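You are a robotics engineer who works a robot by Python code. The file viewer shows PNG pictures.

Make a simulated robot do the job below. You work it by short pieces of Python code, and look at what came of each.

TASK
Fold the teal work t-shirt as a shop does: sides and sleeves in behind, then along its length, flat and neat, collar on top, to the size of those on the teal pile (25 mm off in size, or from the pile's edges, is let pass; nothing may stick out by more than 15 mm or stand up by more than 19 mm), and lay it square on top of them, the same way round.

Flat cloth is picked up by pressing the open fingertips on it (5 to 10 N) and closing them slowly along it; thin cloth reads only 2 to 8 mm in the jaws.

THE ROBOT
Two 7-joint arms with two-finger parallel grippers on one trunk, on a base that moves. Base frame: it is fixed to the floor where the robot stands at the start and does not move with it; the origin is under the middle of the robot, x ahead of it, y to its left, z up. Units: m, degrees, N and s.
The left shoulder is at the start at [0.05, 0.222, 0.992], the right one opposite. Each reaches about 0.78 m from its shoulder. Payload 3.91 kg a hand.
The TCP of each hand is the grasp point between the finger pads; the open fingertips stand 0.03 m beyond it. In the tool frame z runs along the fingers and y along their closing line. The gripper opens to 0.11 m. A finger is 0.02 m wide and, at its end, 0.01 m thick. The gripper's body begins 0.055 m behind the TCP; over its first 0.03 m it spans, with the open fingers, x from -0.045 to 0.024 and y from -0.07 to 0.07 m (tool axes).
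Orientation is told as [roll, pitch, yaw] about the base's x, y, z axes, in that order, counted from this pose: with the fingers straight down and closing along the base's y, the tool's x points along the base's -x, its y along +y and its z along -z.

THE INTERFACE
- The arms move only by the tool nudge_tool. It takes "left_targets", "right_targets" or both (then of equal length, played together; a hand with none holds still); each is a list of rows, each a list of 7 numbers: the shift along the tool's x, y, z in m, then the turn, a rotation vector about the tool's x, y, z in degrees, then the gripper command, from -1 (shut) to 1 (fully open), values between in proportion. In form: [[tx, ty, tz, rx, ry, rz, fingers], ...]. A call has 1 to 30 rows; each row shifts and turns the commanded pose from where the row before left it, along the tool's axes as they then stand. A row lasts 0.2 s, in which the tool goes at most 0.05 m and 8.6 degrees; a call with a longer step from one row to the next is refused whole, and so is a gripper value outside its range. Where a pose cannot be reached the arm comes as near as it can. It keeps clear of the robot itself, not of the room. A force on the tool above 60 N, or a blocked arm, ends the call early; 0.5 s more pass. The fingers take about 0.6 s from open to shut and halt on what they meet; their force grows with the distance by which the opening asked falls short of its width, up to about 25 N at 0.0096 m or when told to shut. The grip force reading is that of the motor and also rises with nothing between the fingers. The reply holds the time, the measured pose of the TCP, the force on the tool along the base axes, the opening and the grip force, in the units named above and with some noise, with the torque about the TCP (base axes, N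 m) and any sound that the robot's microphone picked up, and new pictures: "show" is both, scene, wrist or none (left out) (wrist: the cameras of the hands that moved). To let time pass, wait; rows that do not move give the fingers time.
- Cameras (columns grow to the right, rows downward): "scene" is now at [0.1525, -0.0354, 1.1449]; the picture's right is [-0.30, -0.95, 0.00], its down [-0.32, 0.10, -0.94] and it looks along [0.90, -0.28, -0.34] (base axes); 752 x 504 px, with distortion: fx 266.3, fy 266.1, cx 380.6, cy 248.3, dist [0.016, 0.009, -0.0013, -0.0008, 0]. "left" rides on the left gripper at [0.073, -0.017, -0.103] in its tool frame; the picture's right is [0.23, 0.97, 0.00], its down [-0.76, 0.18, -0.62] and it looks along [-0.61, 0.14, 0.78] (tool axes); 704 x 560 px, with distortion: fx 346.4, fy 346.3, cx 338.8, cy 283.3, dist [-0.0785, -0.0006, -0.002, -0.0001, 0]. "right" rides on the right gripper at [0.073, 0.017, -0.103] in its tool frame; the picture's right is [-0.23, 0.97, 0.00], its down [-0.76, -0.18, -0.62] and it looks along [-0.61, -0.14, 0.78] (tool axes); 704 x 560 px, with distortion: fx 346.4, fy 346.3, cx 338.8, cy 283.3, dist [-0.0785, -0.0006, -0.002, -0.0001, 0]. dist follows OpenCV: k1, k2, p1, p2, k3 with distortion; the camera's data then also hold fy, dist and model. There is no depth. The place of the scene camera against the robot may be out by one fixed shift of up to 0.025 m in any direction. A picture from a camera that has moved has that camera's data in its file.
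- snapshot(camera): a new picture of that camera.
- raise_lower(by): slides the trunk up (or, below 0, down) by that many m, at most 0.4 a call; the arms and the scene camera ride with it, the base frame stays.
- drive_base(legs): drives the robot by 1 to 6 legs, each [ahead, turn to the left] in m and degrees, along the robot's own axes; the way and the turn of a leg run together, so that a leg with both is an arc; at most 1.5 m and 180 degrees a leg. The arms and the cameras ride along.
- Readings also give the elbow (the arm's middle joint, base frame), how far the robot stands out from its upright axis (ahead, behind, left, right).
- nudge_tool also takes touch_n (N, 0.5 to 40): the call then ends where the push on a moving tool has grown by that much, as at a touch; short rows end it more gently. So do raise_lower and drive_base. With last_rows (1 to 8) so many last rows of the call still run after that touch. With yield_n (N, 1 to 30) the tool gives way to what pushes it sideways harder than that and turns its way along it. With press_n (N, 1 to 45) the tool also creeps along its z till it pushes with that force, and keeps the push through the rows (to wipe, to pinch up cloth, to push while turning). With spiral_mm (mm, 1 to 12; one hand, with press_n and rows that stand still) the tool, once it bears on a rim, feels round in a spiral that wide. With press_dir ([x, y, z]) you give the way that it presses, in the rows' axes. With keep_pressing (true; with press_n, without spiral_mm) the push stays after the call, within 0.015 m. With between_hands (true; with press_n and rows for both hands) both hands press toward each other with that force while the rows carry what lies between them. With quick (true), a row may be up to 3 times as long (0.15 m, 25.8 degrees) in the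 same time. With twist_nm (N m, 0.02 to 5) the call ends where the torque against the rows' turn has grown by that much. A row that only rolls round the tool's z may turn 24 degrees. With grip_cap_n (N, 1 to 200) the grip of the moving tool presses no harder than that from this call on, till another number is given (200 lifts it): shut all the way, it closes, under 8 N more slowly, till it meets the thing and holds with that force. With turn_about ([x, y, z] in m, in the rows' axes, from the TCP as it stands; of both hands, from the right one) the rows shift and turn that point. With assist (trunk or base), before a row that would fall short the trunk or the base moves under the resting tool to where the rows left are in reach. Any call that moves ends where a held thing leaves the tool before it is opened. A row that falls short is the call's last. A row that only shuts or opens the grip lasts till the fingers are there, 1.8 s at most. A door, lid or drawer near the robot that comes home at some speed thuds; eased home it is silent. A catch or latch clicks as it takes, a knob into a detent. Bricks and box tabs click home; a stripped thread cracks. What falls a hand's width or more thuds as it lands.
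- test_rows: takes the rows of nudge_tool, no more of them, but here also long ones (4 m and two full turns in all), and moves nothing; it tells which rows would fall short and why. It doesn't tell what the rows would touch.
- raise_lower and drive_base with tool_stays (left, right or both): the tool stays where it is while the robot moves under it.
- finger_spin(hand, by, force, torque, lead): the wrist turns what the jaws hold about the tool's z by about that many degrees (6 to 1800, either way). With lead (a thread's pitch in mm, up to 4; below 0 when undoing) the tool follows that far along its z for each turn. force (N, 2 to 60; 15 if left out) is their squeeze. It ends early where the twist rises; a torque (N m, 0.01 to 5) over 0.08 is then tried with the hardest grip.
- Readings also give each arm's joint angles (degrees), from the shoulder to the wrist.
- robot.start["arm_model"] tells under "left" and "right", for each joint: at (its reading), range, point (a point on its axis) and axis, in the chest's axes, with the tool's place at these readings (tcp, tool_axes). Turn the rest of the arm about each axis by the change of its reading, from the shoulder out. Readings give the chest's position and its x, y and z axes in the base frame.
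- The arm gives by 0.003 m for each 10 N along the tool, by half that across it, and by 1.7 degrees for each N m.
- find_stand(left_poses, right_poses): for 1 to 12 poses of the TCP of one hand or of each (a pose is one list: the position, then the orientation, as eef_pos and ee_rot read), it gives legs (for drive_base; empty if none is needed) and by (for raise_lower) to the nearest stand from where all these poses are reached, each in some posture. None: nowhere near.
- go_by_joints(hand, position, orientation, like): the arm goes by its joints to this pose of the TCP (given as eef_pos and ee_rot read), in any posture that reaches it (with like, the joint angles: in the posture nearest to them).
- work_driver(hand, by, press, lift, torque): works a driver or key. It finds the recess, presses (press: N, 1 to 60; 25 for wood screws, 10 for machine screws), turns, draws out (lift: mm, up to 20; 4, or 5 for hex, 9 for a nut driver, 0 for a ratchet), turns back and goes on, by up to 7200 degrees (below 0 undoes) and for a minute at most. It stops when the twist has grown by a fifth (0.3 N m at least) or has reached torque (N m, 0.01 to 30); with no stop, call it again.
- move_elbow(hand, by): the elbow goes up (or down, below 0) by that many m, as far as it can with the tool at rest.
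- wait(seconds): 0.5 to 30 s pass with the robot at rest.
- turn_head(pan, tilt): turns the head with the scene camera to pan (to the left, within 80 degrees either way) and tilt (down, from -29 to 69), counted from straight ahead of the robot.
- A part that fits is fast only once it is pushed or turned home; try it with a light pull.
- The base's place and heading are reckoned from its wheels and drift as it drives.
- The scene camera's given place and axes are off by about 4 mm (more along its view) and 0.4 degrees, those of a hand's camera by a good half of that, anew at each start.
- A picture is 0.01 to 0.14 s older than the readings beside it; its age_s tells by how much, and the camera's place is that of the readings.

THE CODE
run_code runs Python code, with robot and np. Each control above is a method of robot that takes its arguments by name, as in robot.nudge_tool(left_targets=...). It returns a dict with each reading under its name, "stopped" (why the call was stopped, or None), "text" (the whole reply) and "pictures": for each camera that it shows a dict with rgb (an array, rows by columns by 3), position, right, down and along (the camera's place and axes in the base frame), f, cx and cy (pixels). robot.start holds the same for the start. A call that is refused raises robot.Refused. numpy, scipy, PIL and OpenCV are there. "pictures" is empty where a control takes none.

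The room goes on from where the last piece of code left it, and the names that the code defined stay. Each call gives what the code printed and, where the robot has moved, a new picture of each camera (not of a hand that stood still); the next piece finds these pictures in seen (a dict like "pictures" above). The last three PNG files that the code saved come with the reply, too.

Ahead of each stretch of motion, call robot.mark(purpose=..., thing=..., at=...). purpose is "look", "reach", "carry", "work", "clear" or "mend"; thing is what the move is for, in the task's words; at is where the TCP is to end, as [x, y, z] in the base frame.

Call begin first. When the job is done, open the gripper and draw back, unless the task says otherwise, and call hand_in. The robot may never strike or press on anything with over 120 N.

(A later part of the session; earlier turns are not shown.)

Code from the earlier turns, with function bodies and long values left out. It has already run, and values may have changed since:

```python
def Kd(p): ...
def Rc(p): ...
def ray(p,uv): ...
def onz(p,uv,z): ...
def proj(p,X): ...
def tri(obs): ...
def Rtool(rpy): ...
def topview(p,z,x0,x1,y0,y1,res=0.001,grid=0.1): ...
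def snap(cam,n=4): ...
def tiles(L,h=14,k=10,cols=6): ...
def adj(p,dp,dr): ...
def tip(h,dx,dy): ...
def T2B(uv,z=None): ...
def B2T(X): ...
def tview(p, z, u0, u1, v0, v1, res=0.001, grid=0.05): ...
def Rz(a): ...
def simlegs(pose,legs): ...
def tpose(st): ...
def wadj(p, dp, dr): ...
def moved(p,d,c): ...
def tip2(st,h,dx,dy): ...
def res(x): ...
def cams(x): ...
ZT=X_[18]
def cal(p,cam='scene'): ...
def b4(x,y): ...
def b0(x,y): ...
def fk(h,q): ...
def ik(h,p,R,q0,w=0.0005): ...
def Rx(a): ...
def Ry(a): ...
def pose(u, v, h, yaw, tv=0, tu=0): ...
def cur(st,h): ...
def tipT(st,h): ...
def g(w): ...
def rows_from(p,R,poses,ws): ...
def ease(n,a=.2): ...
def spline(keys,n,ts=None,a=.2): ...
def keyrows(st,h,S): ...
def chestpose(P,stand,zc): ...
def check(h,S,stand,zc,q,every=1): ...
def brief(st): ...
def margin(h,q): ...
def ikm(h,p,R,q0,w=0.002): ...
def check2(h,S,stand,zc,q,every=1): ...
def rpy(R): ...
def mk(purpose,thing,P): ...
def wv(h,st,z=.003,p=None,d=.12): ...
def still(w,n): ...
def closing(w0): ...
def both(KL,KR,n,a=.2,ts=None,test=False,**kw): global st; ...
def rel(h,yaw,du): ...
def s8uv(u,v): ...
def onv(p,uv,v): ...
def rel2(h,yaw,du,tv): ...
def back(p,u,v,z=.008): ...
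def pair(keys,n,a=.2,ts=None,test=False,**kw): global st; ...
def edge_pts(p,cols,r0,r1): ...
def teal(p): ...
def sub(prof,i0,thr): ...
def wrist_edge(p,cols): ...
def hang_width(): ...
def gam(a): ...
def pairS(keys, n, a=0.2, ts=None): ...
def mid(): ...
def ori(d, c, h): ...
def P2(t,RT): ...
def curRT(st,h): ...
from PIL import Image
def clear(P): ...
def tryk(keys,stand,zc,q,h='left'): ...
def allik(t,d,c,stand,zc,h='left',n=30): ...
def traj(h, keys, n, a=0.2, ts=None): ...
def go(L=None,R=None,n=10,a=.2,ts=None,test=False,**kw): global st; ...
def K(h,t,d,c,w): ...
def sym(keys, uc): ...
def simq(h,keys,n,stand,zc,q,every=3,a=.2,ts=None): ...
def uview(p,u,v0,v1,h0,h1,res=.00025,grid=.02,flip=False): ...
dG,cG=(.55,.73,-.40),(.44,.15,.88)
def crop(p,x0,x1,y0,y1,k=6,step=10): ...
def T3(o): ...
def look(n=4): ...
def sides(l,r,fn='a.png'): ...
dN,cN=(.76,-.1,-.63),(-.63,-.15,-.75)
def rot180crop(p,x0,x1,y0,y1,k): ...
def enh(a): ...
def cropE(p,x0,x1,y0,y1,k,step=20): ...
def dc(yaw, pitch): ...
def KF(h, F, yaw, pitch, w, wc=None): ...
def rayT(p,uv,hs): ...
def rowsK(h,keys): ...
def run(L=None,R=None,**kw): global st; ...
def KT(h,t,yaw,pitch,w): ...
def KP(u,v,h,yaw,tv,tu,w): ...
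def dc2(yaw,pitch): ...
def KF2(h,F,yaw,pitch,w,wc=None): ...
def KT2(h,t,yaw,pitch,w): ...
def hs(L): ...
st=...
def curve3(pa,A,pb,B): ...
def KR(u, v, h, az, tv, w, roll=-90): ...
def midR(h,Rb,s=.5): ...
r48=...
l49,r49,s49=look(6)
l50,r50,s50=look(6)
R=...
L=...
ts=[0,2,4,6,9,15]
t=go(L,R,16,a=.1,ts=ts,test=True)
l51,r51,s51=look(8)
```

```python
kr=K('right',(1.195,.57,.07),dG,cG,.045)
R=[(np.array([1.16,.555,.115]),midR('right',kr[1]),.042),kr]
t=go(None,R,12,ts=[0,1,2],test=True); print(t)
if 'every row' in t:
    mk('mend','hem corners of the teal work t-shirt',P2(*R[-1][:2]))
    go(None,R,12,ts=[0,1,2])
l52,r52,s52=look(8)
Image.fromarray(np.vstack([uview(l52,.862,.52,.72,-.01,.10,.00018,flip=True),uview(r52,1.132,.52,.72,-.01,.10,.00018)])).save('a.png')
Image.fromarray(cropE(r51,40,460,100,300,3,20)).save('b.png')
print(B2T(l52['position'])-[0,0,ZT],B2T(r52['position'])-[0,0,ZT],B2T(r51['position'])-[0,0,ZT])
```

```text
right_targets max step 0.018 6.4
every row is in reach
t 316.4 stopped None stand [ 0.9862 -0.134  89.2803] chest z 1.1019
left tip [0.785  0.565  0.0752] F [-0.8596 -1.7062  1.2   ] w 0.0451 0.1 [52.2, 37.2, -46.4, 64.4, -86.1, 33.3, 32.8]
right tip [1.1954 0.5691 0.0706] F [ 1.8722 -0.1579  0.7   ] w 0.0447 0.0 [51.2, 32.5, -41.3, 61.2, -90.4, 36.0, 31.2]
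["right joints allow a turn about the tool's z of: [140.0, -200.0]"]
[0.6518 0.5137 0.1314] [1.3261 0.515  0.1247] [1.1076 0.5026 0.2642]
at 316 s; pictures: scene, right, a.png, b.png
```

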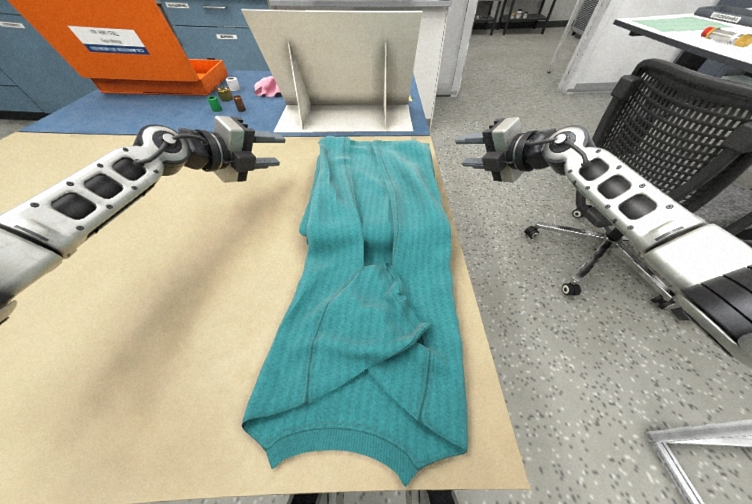

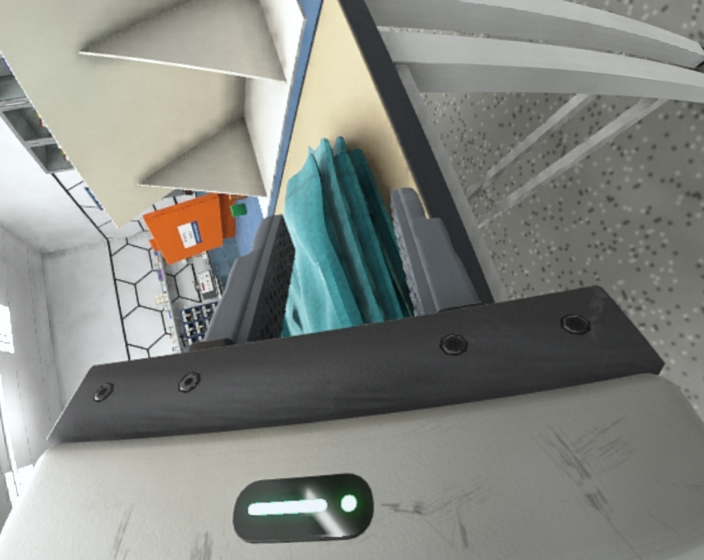

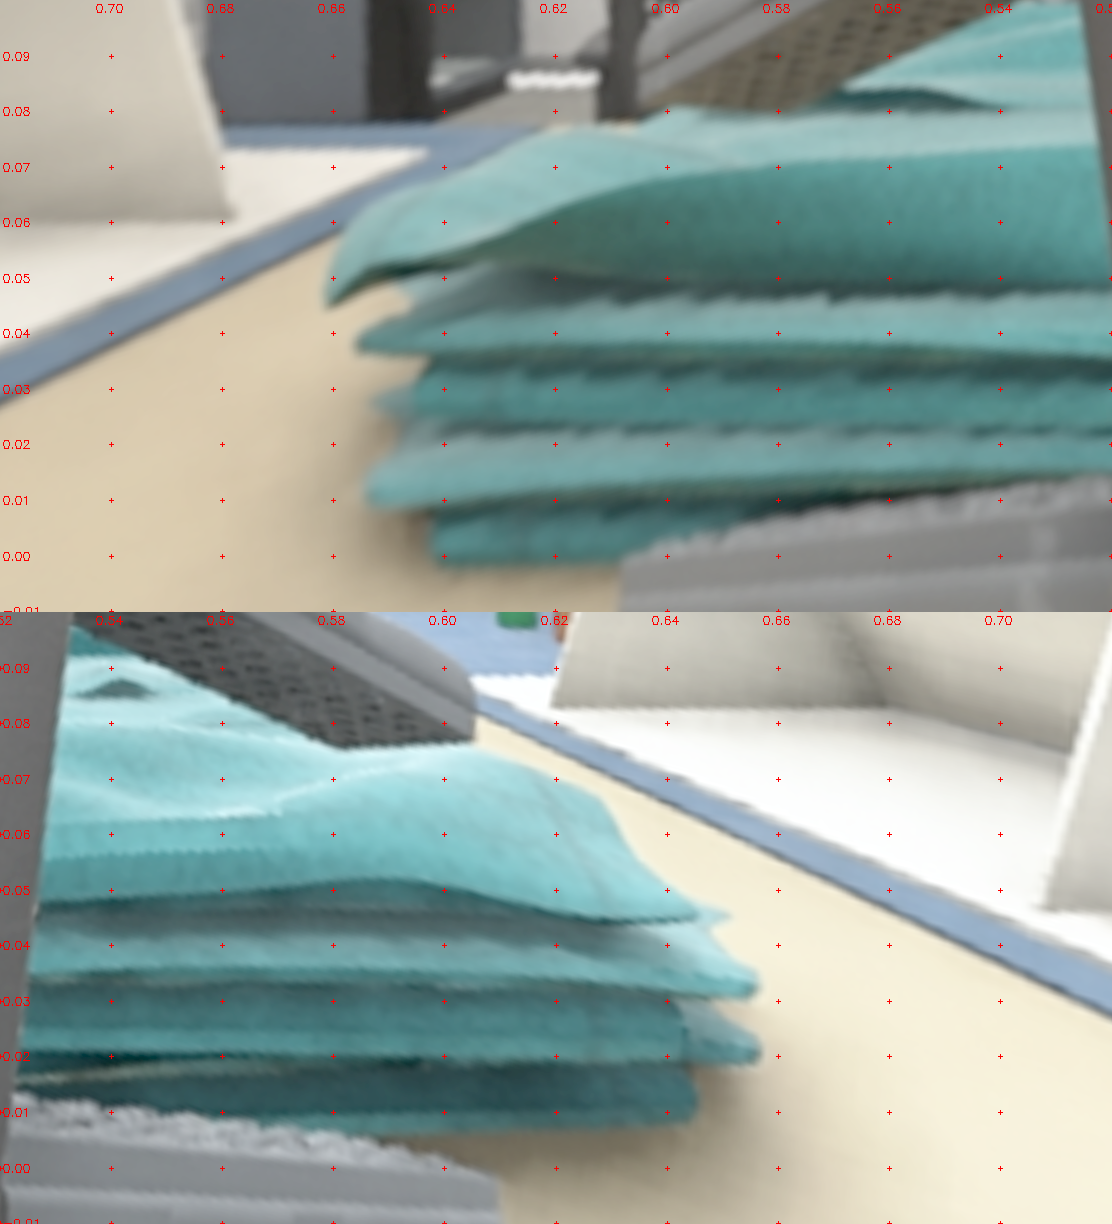

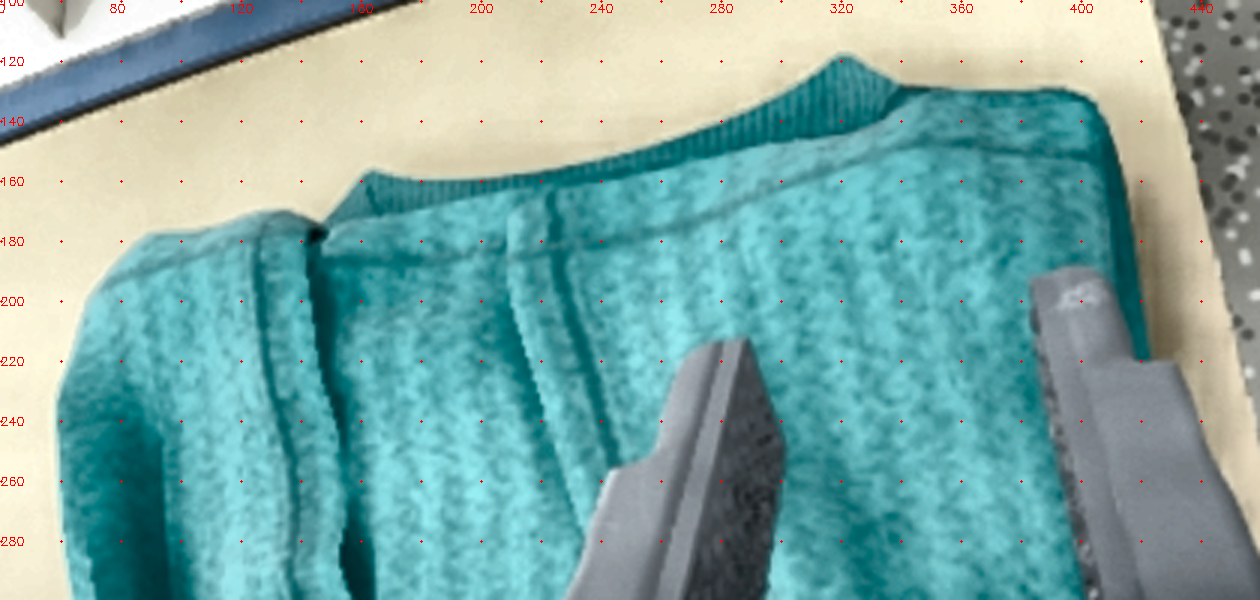

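```python
def KG(h,F,w,wc=None,d=dG,c=cG):
    Rm=ori(d,c,h); cu=ori(d,c,'left')[:,1]*(np.array([1,1,1]) if h=='left' else np.array([-1,1,1]))
    return (np.array(F,float)+cu*(w if wc is None else wc)/2,Rm,w)
L=[KG('left',(.845,.608,.052),.04),KG('left',(.875,.634,.0515),.036)]
R=[KG('right',(1.156,.59,.0505),.04),KG('right',(1.125,.614,.051),.036)]
t=go(L,R,12,ts=[0,1,2],test=True); print(t,clear(P2(*L[-1][:2])))
if 'every row' in t:
    mk('mend','hem corners of the teal work t-shirt',P2(*L[-1][:2]))
    go(L,R,12,ts=[0,1,2])
    l53,r53,s53=look(4); sides(l53,r53)
```

```text
left_targets max step 0.019 0.0
right_targets max step 0.012 0.1
every row is in reach (np.float64(0.029), np.float64(0.113))
t 319.1 stopped None stand [ 0.9862 -0.134  89.2803] chest z 1.1019
left tip [0.8831 0.6366 0.0684] F [-1.023  -1.5535  0.3   ] w 0.0363 0.1 [65.1, 11.7, -45.9, 29.6, -84.0, 31.8, 17.8]
right tip [1.1176 0.6165 0.0666] F [ 3.1445 -1.2854  1.9   ] w 0.0356 0.1 [60.4, 16.3, -43.7, 40.9, -91.5, 33.6, 25.2]
["left joints allow a turn about the tool's z of: [190.0, -160.0]", "right joints allow a turn about the tool's z of: [150.0, -190.0]"]
at 319 s; pictures: scene, right, left, a.png
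```

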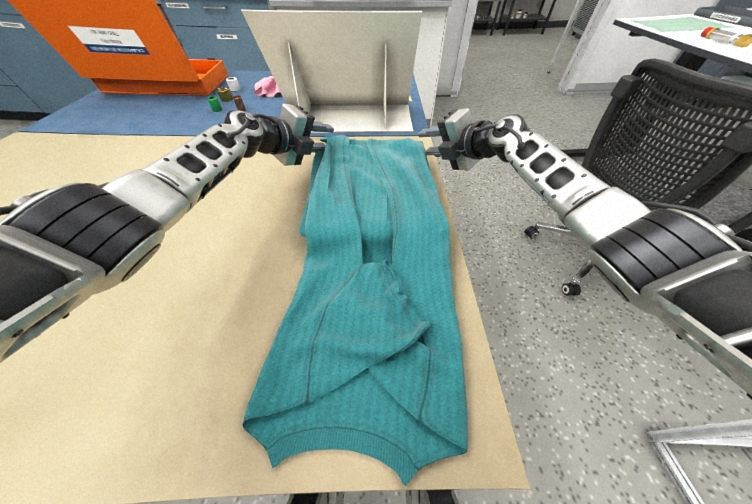

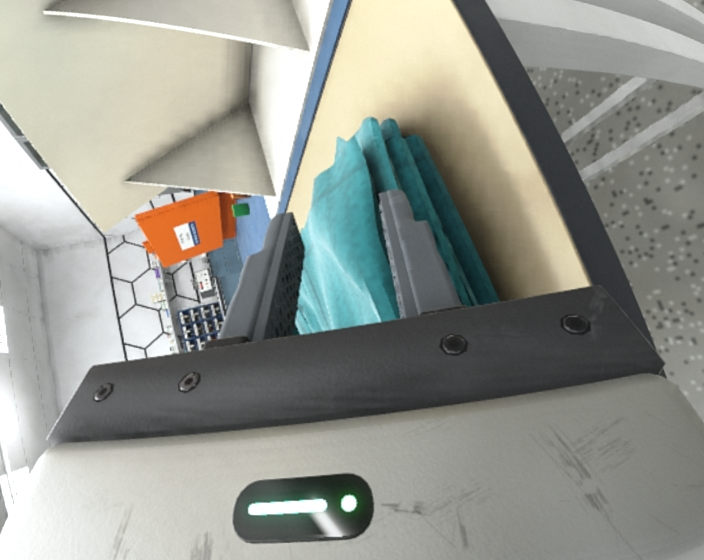

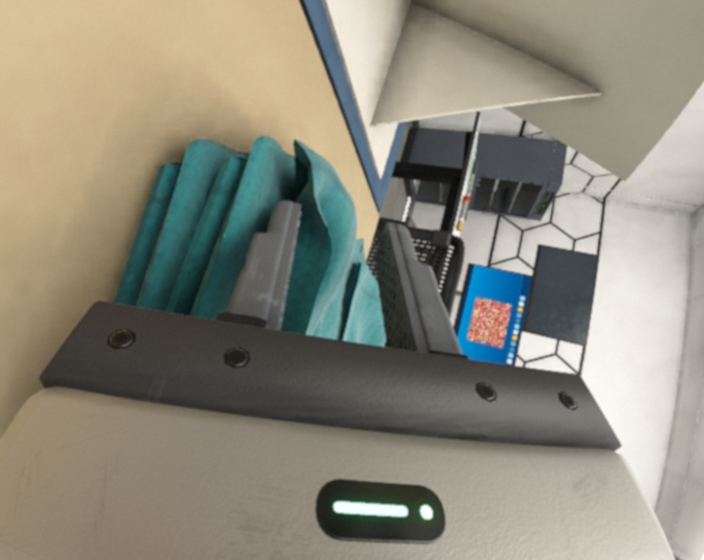

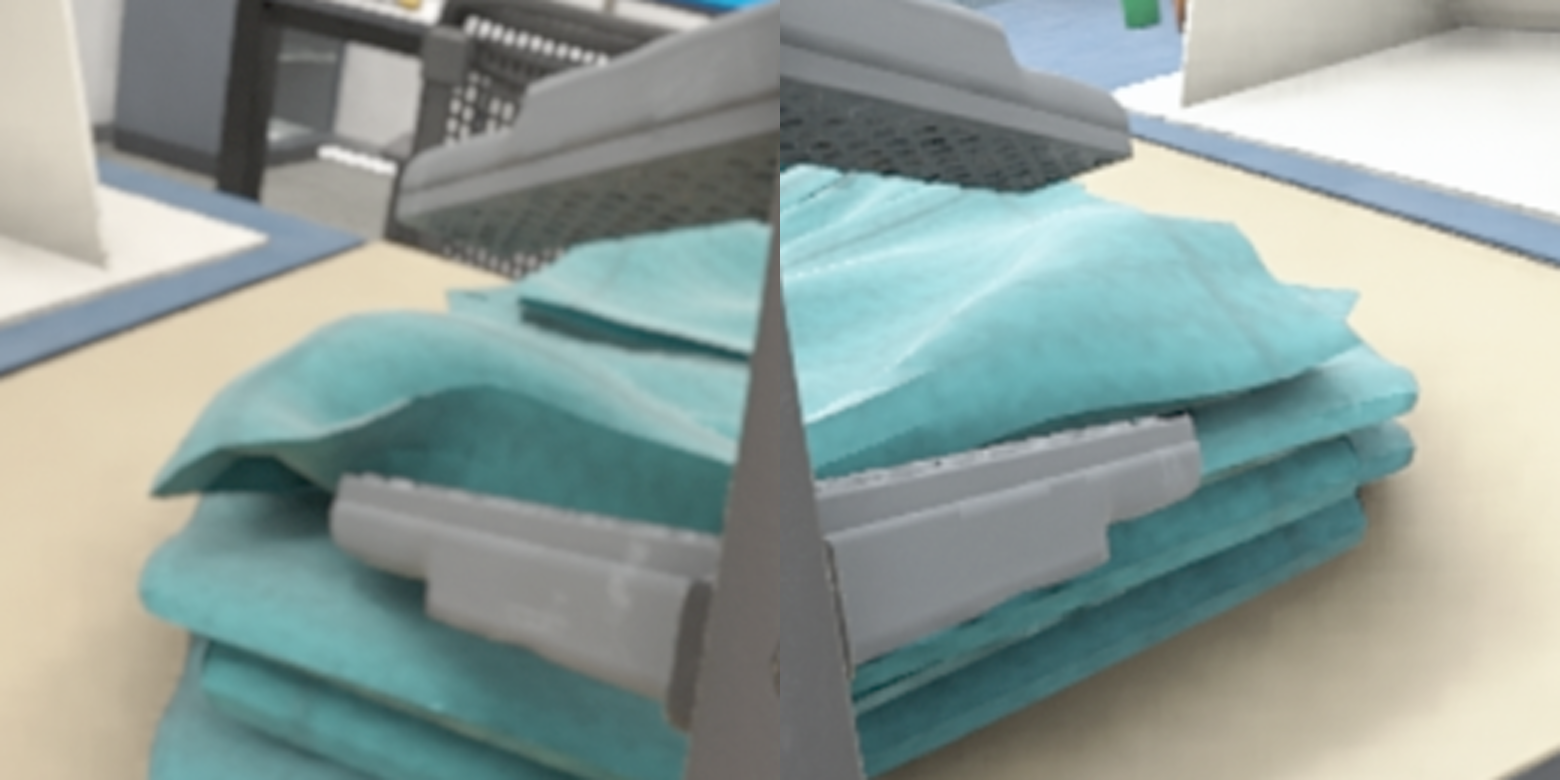

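```python
dS,cS=np.array((.52,.66,-.54)),np.array((.68,.06,.73))
def mix(s): return dict(d=np.array(dG)*(1-s)+dS*s,c=np.array(cG)*(1-s)+cS*s)
FL=np.array((.877,.635,.052)); FR=np.array((1.122,.615,.051))
seq=((.036,.036),(.036,.036),(.036,.036),(.03,.036),(.024,.03),(.018,.024),(.012,.018),(0,.012),(0,.006),(0,.005))
L=[KG('left',FL,w,wc,**mix(.4*min(1,(i+1)/3))) for i,(w,wc) in enumerate(seq)]
R=[KG('right',FR,w,wc,**mix(min(1,(i+1)/3))) for i,(w,wc) in enumerate(seq)]
mk('mend','hem corners of the teal work t-shirt',P2(*L[-1][:2]))
run(L,R)
l54,r54,s54=look(4); sides(l54,r54)
```

```text
t 322.0 stopped None stand [ 0.9862 -0.134  89.2803] chest z 1.102
left tip [0.8784 0.6361 0.0546] F [-0.2972 -1.4972  2.6   ] w 0.0022 25.1 [68.2, 8.8, -45.3, 20.6, -82.7, 35.7, 6.8]
right tip [1.1196 0.6155 0.0532] F [-0.1097 -1.4276  0.7   ] w 0.002 24.8 [65.7, 14.3, -48.6, 34.1, -94.5, 39.6, 15.0]
["left joints allow a turn about the tool's z of: [180.0, -160.0]", "right joints allow a turn about the tool's z of: [160.0, -180.0]"]
at 322 s; pictures: scene, right, left, a.png
```

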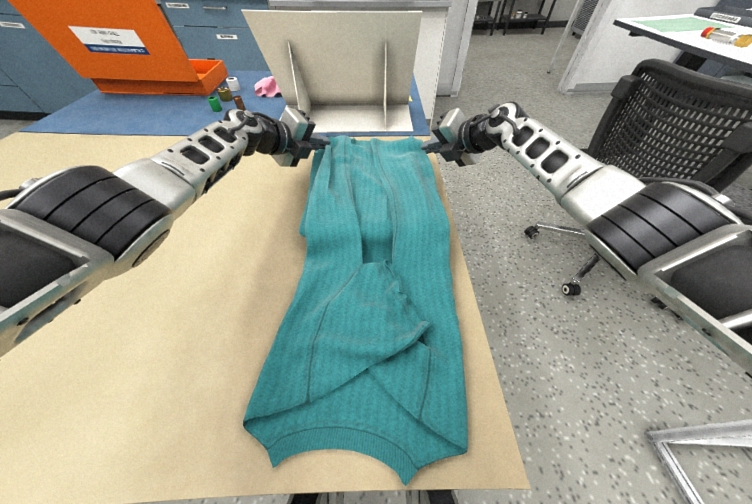

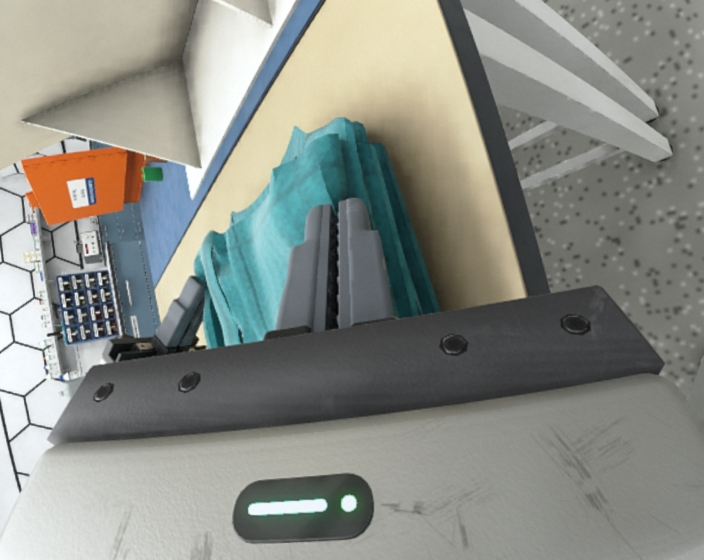

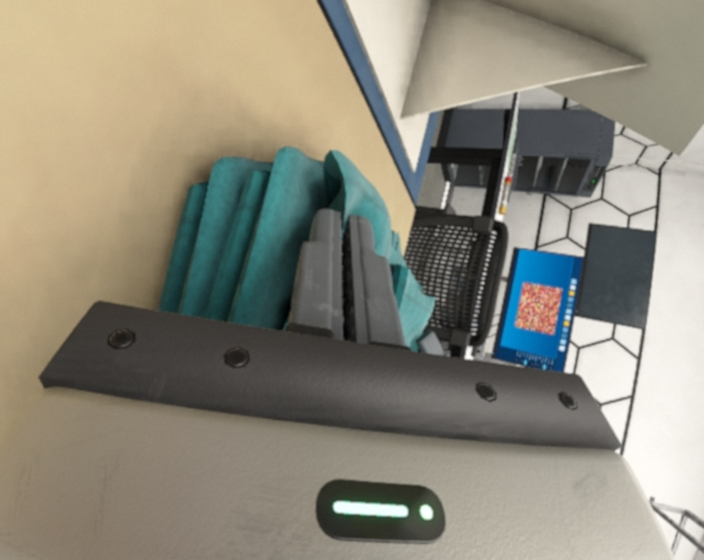

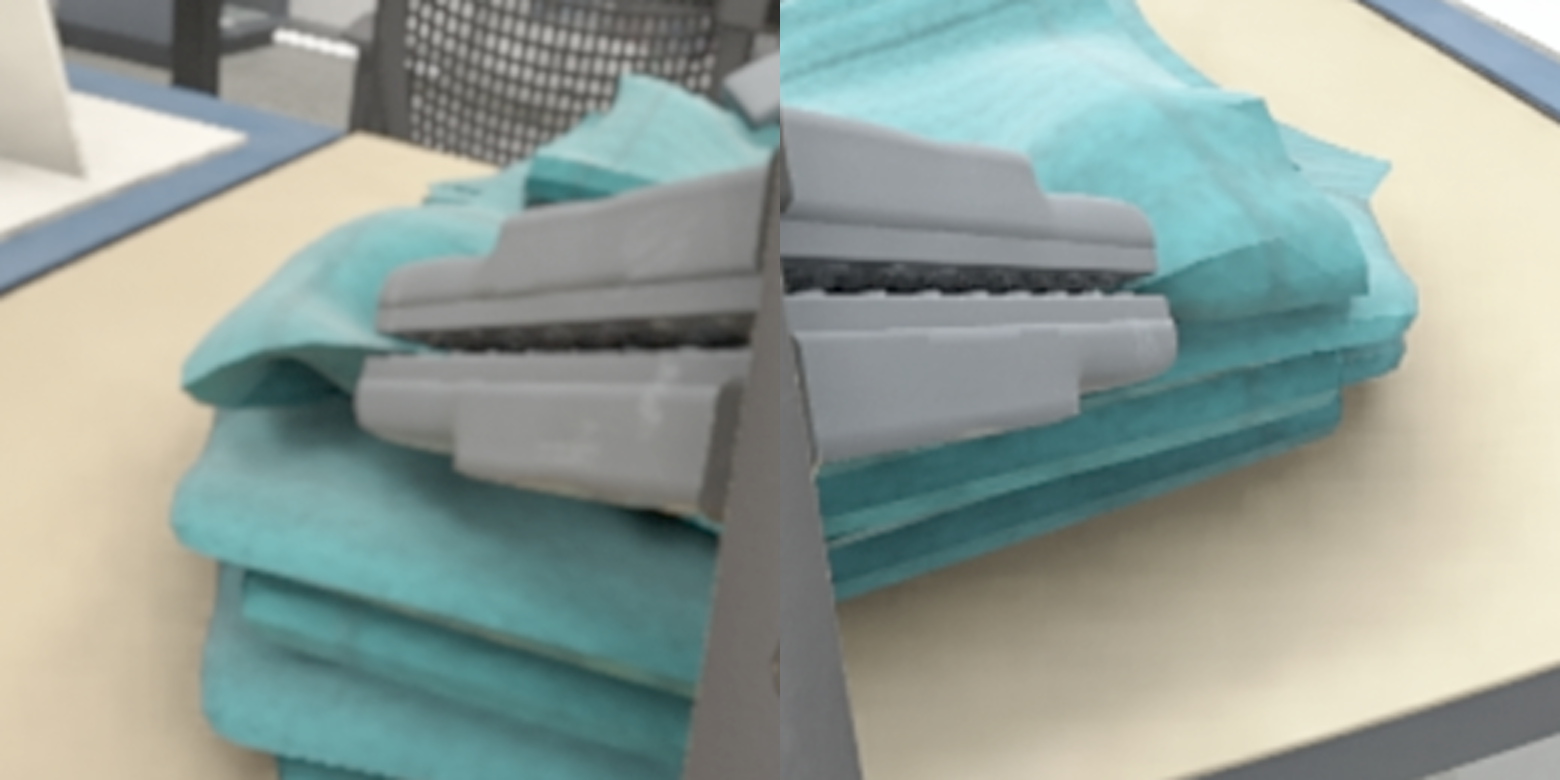

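```python
def symv(keys):
    # keys: (uc, half spacing, v, dv (left minus right), h, d, c, w)
    return [K('left',(uc-s,v+dv/2,z),d,c,w) for uc,s,v,dv,z,d,c,w in keys],[K('right',(uc+s,v-dv/2,z),d,c,w) for uc,s,v,dv,z,d,c,w in keys]
L,R=symv([(.999,.126,.61,.02,.115,(.6,.66,-.45),(.58,-.25,.75),0),(.998,.128,.54,.02,.205,(.77,.47,-.42),(.55,-.72,.35),0),(.997,.126,.445,.022,.255,(.85,.3,-.4),(.3,-.95,0),0)])
t=go(L,R,18,test=True); print(t)
if 'every row' in t:
    mk('mend','hem half of the teal work t-shirt',P2(*L[-1][:2]))
    go(L,R,18)
    l55,r55,s55=look(6)
```

```text
left_targets max step 0.02 6.3
right_targets max step 0.021 6.0
every row is in reach
t 325.9 stopped None stand [ 0.9862 -0.134  89.2803] chest z 1.1019
left tip [0.8721 0.4555 0.2542] F [-0.7177 -1.2267  1.4   ] w 0.0022 25.2 [66.1, 39.4, -40.2, 78.1, -72.4, 68.0, -44.8]
right tip [1.1238 0.4344 0.2542] F [1.5051 2.266  1.1   ] w 0.002 25.2 [62.4, 40.7, -35.9, 82.6, -73.2, 69.6, -43.5]
["left joints allow a turn about the tool's z of: [130.0, -270.0]", "right joints allow a turn about the tool's z of: [220.0, -130.0]"]
at 327 s; pictures: scene, right, left
```

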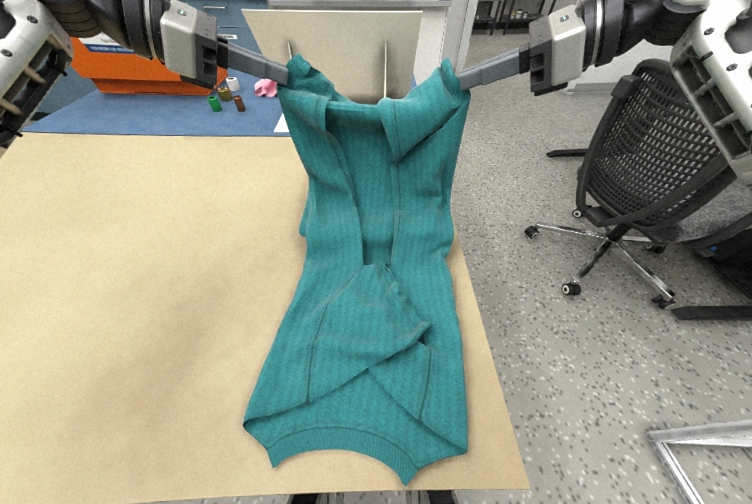

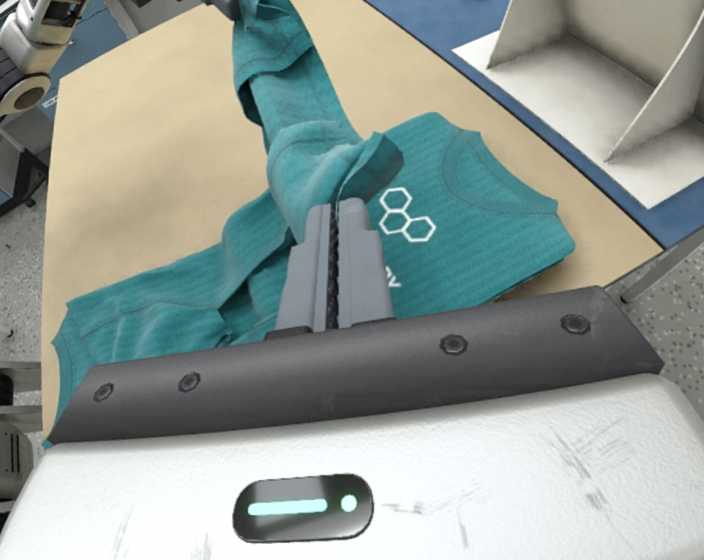

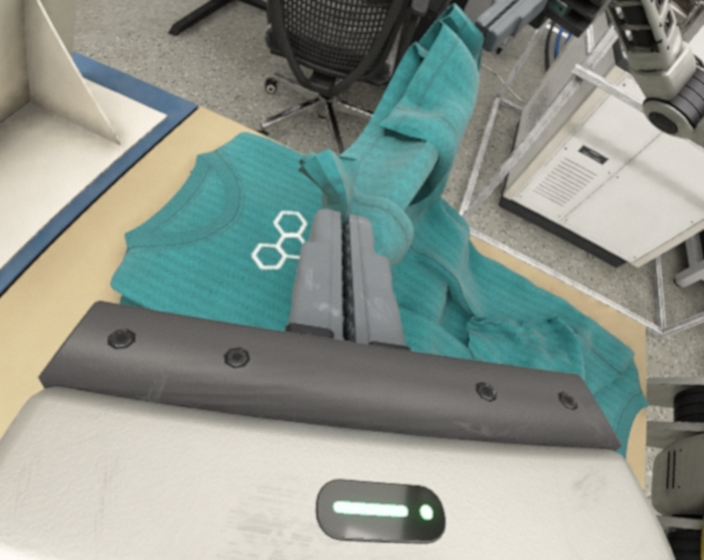

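```python
mk('mend','hem half of the teal work t-shirt',P2(np.array([.872,.275,.254]),curRT(st,'left')))
st=robot.drive_base(legs=[[-0.18,0]]); brief(st)
l56,r56,s56=look(6)
Image.fromarray(cropE(s56,235,505,40,330,4,20)).save('a.png')
```

```text
t 328.4 stopped None stand [ 0.9892 -0.313  89.3803] chest z 1.1019
left tip [0.8716 0.2746 0.2542] F [ 1.0018 -1.548   0.4   ] w 0.0022 25.2 [66.2, 39.3, -40.2, 78.0, -72.5, 68.0, -44.8]
right tip [1.1227 0.2529 0.2542] F [1.0311 0.3831 2.1   ] w 0.002 25.1 [62.8, 40.6, -36.2, 82.5, -73.4, 70.0, -43.2]
at 329 s; pictures: scene, right, left, a.png
```

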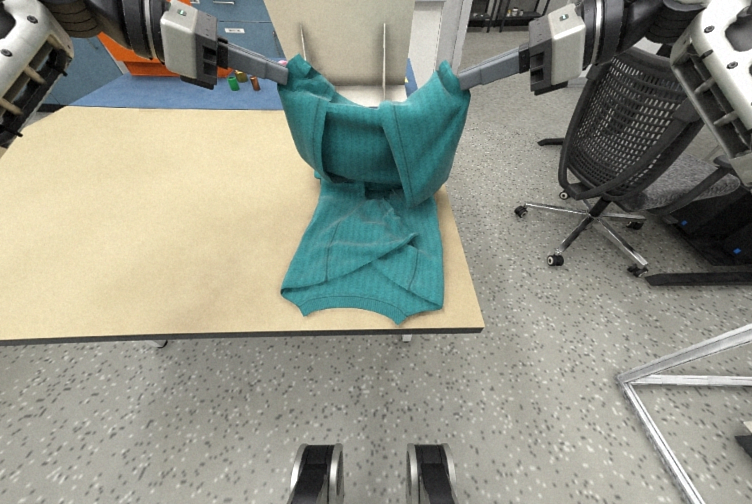

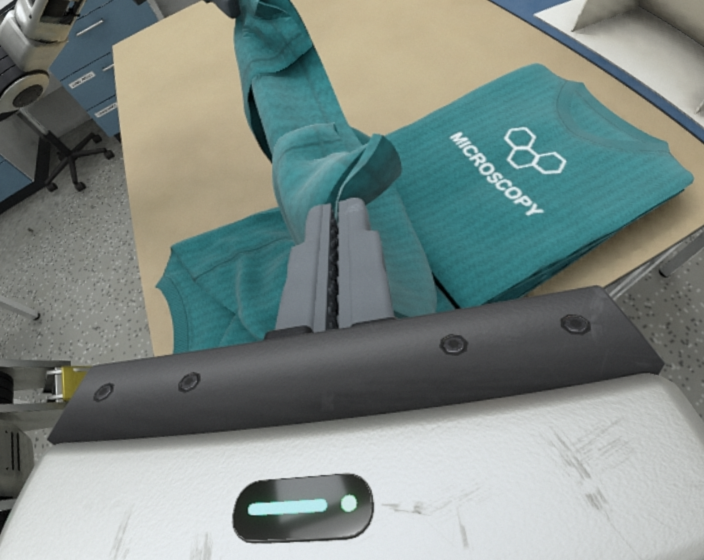

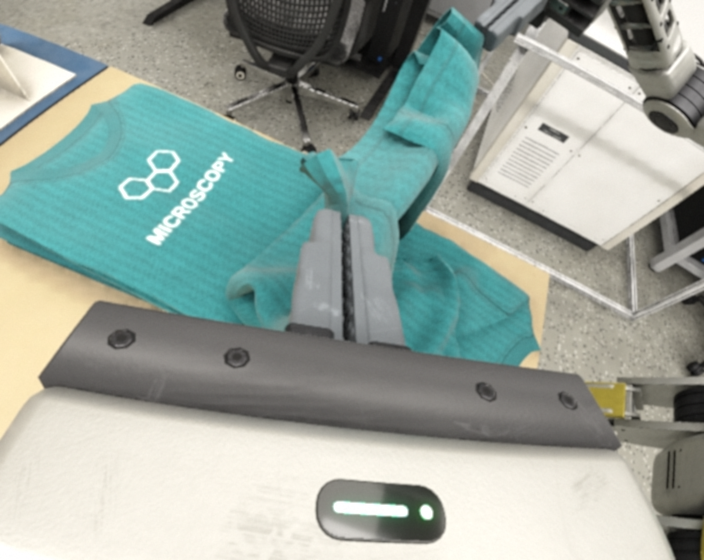

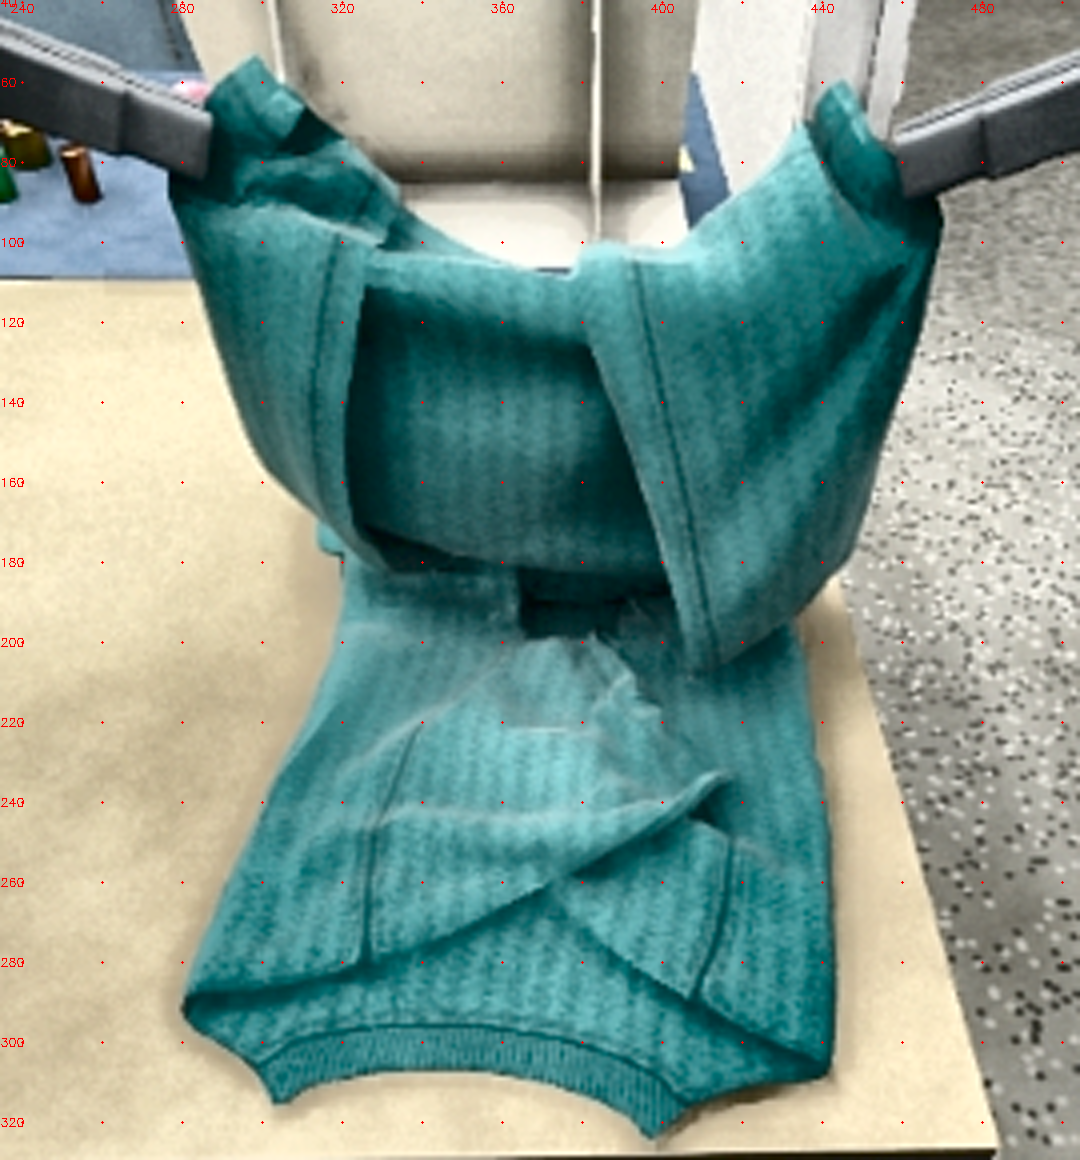

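```python
L,R=symv([(.991,.124,.2,.025,.252,(.85,.22,-.44),(.2,-.97,-.1),0),(.984,.123,.138,.028,.192,(.85,.12,-.5),(0,-.97,-.25),0),(.98,.123,.105,.03,.125,(.82,.02,-.56),(-.28,-.85,-.45),0)])
t=go(L,R,12,test=True); print(t)
if 'every row' in t:
    mk('mend','hem half of the teal work t-shirt',P2(*L[-1][:2]))
    go(L,R,12)
    l57,r57,s57=look(6)
    Image.fromarray(cropE(s57,235,505,120,340,4.5,20)).save('a.png')
```

```text
left_targets max step 0.026 5.4
right_targets max step 0.026 5.5
every row is in reach
t 332.8 stopped None stand [ 0.9904 -0.3167 89.4803] chest z 1.1019
left tip [0.8577 0.1209 0.1254] F [-0.5384  0.0134  1.    ] w 0.0022 25.2 [41.7, 53.6, -35.9, 103.2, -68.6, 72.7, -88.1]
right tip [1.1031 0.0913 0.1248] F [0.9508 0.8866 3.5   ] w 0.002 25.1 [38.1, 52.4, -33.9, 110.6, -72.5, 71.2, -82.4]
["left joints allow a turn about the tool's z of: [80.0, -270.0]", "right joints allow a turn about the tool's z of: [260.0, -90.0]"]
at 334 s; pictures: scene, right, left, a.png
```

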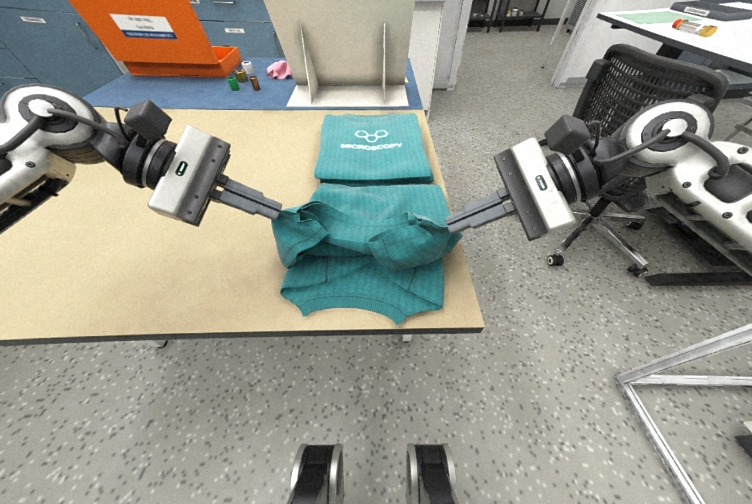

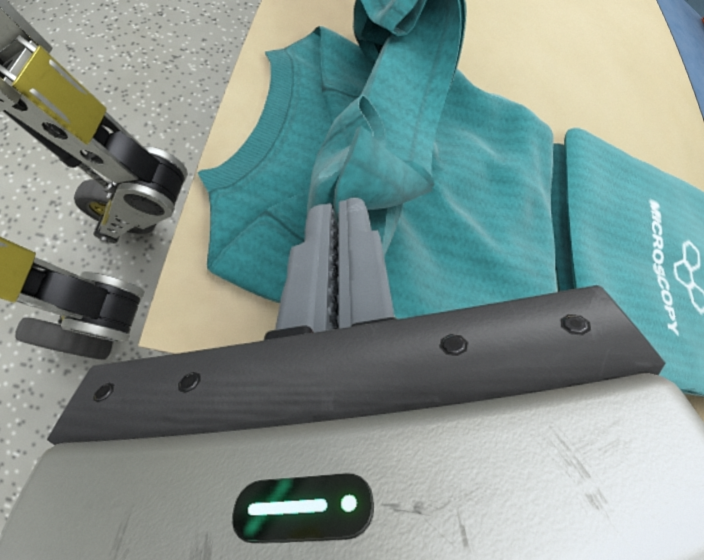

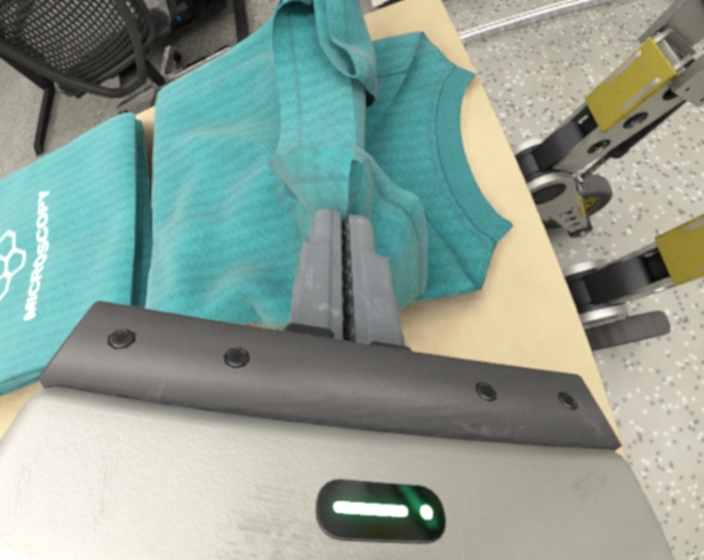

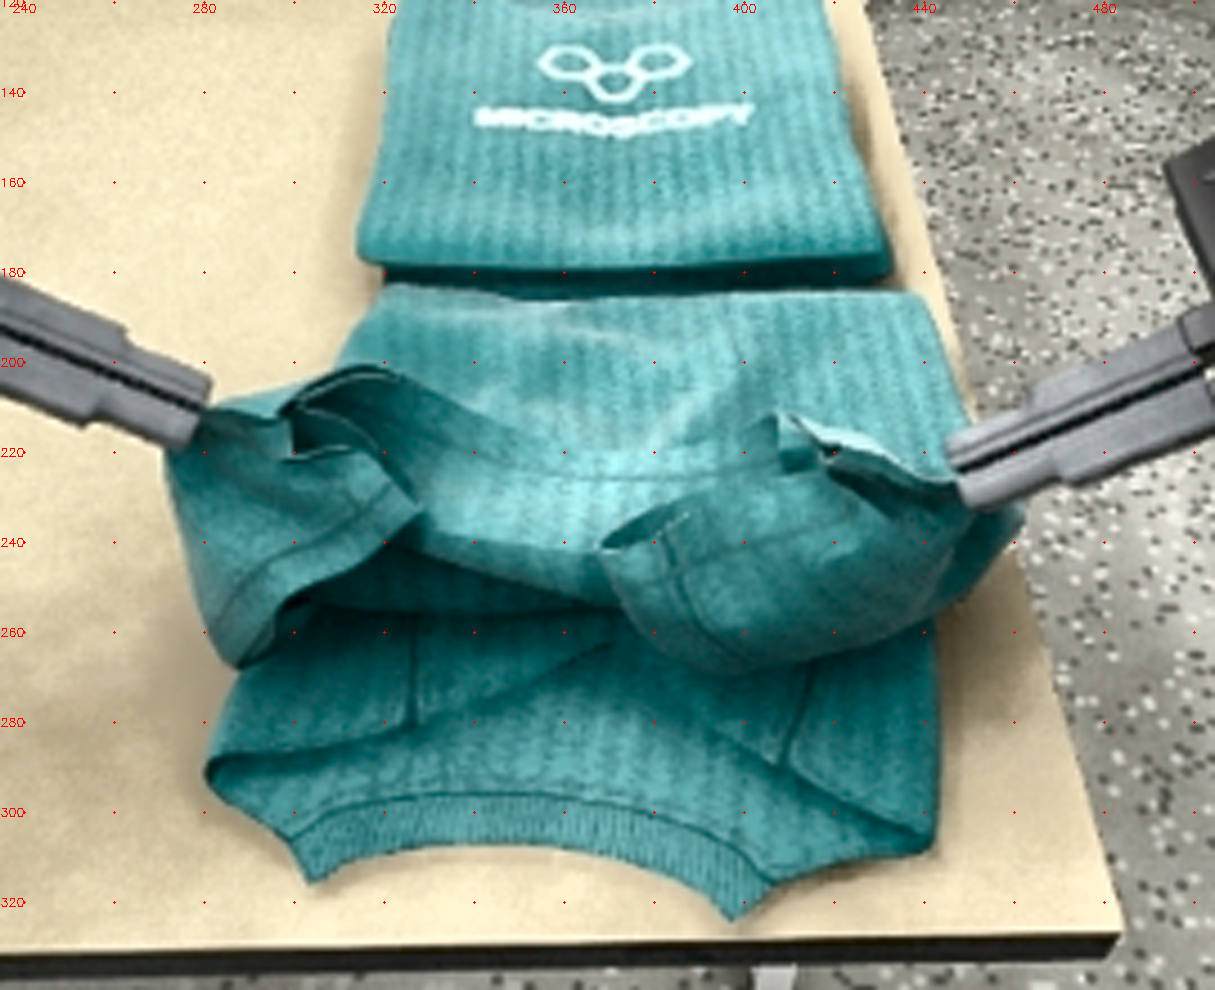

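```python
o1=((.82,.0,-.57),(-.33,-.8,-.5)); o2=((.8,-.03,-.59),(-.45,-.62,-.62)); o3=((.78,-.07,-.61),(-.56,-.38,-.72)); o4=(dN,cN)
L=[K('left',(.925,.116,.13),*o1,0),K('left',(.926,.11,.095),*o2,0),K('left',(.89,.101,.06),*o3,0),K('left',(.843,.096,.03),*o4,0)]
R=[K('right',(1.085,.086,.13),*o1,0),K('right',(1.085,.08,.095),*o2,0),K('right',(1.095,.071,.06),*o3,0),K('right',(1.111,.066,.03),*o4,0)]
ts=[0,6,10,14,19]
t=go(L,R,20,a=.12,ts=ts,test=True); print(t)
if 'every row' in t:
    mk('mend','hem half of the teal work t-shirt',P2(*L[-1][:2]))
    go(L,R,20,a=.12,ts=ts)
    l58,r58,s58=look(8)
    Image.fromarray(cropE(s58,255,485,160,340,5.5,20)).save('a.png')
    Image.fromarray(enh(gam(tview(s58,ZT+.02,.78,1.2,-.03,.4,.0005)))).save('b.png')
```

```text
left_targets max step 0.017 4.4
right_targets max step 0.012 4.4
every row is in reach
t 338.5 stopped None stand [ 0.9904 -0.3167 89.4803] chest z 1.1019
left tip [0.8422 0.0958 0.0295] F [-0.1875 -0.0697  1.2   ] w 0.0022 24.9 [33.9, 51.4, -38.5, 98.1, -74.0, 76.6, -146.9]
right tip [1.1106 0.0665 0.0305] F [-0.0697  0.1875  2.1   ] w 0.002 24.5 [30.3, 49.1, -36.8, 105.1, -78.2, 75.6, -141.7]
["left joints allow a turn about the tool's z of: [20.0, -330.0]", "right joints allow a turn about the tool's z of: [320.0, -30.0]"]
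at 340 s; pictures: scene, right, left, a.png, b.png
```

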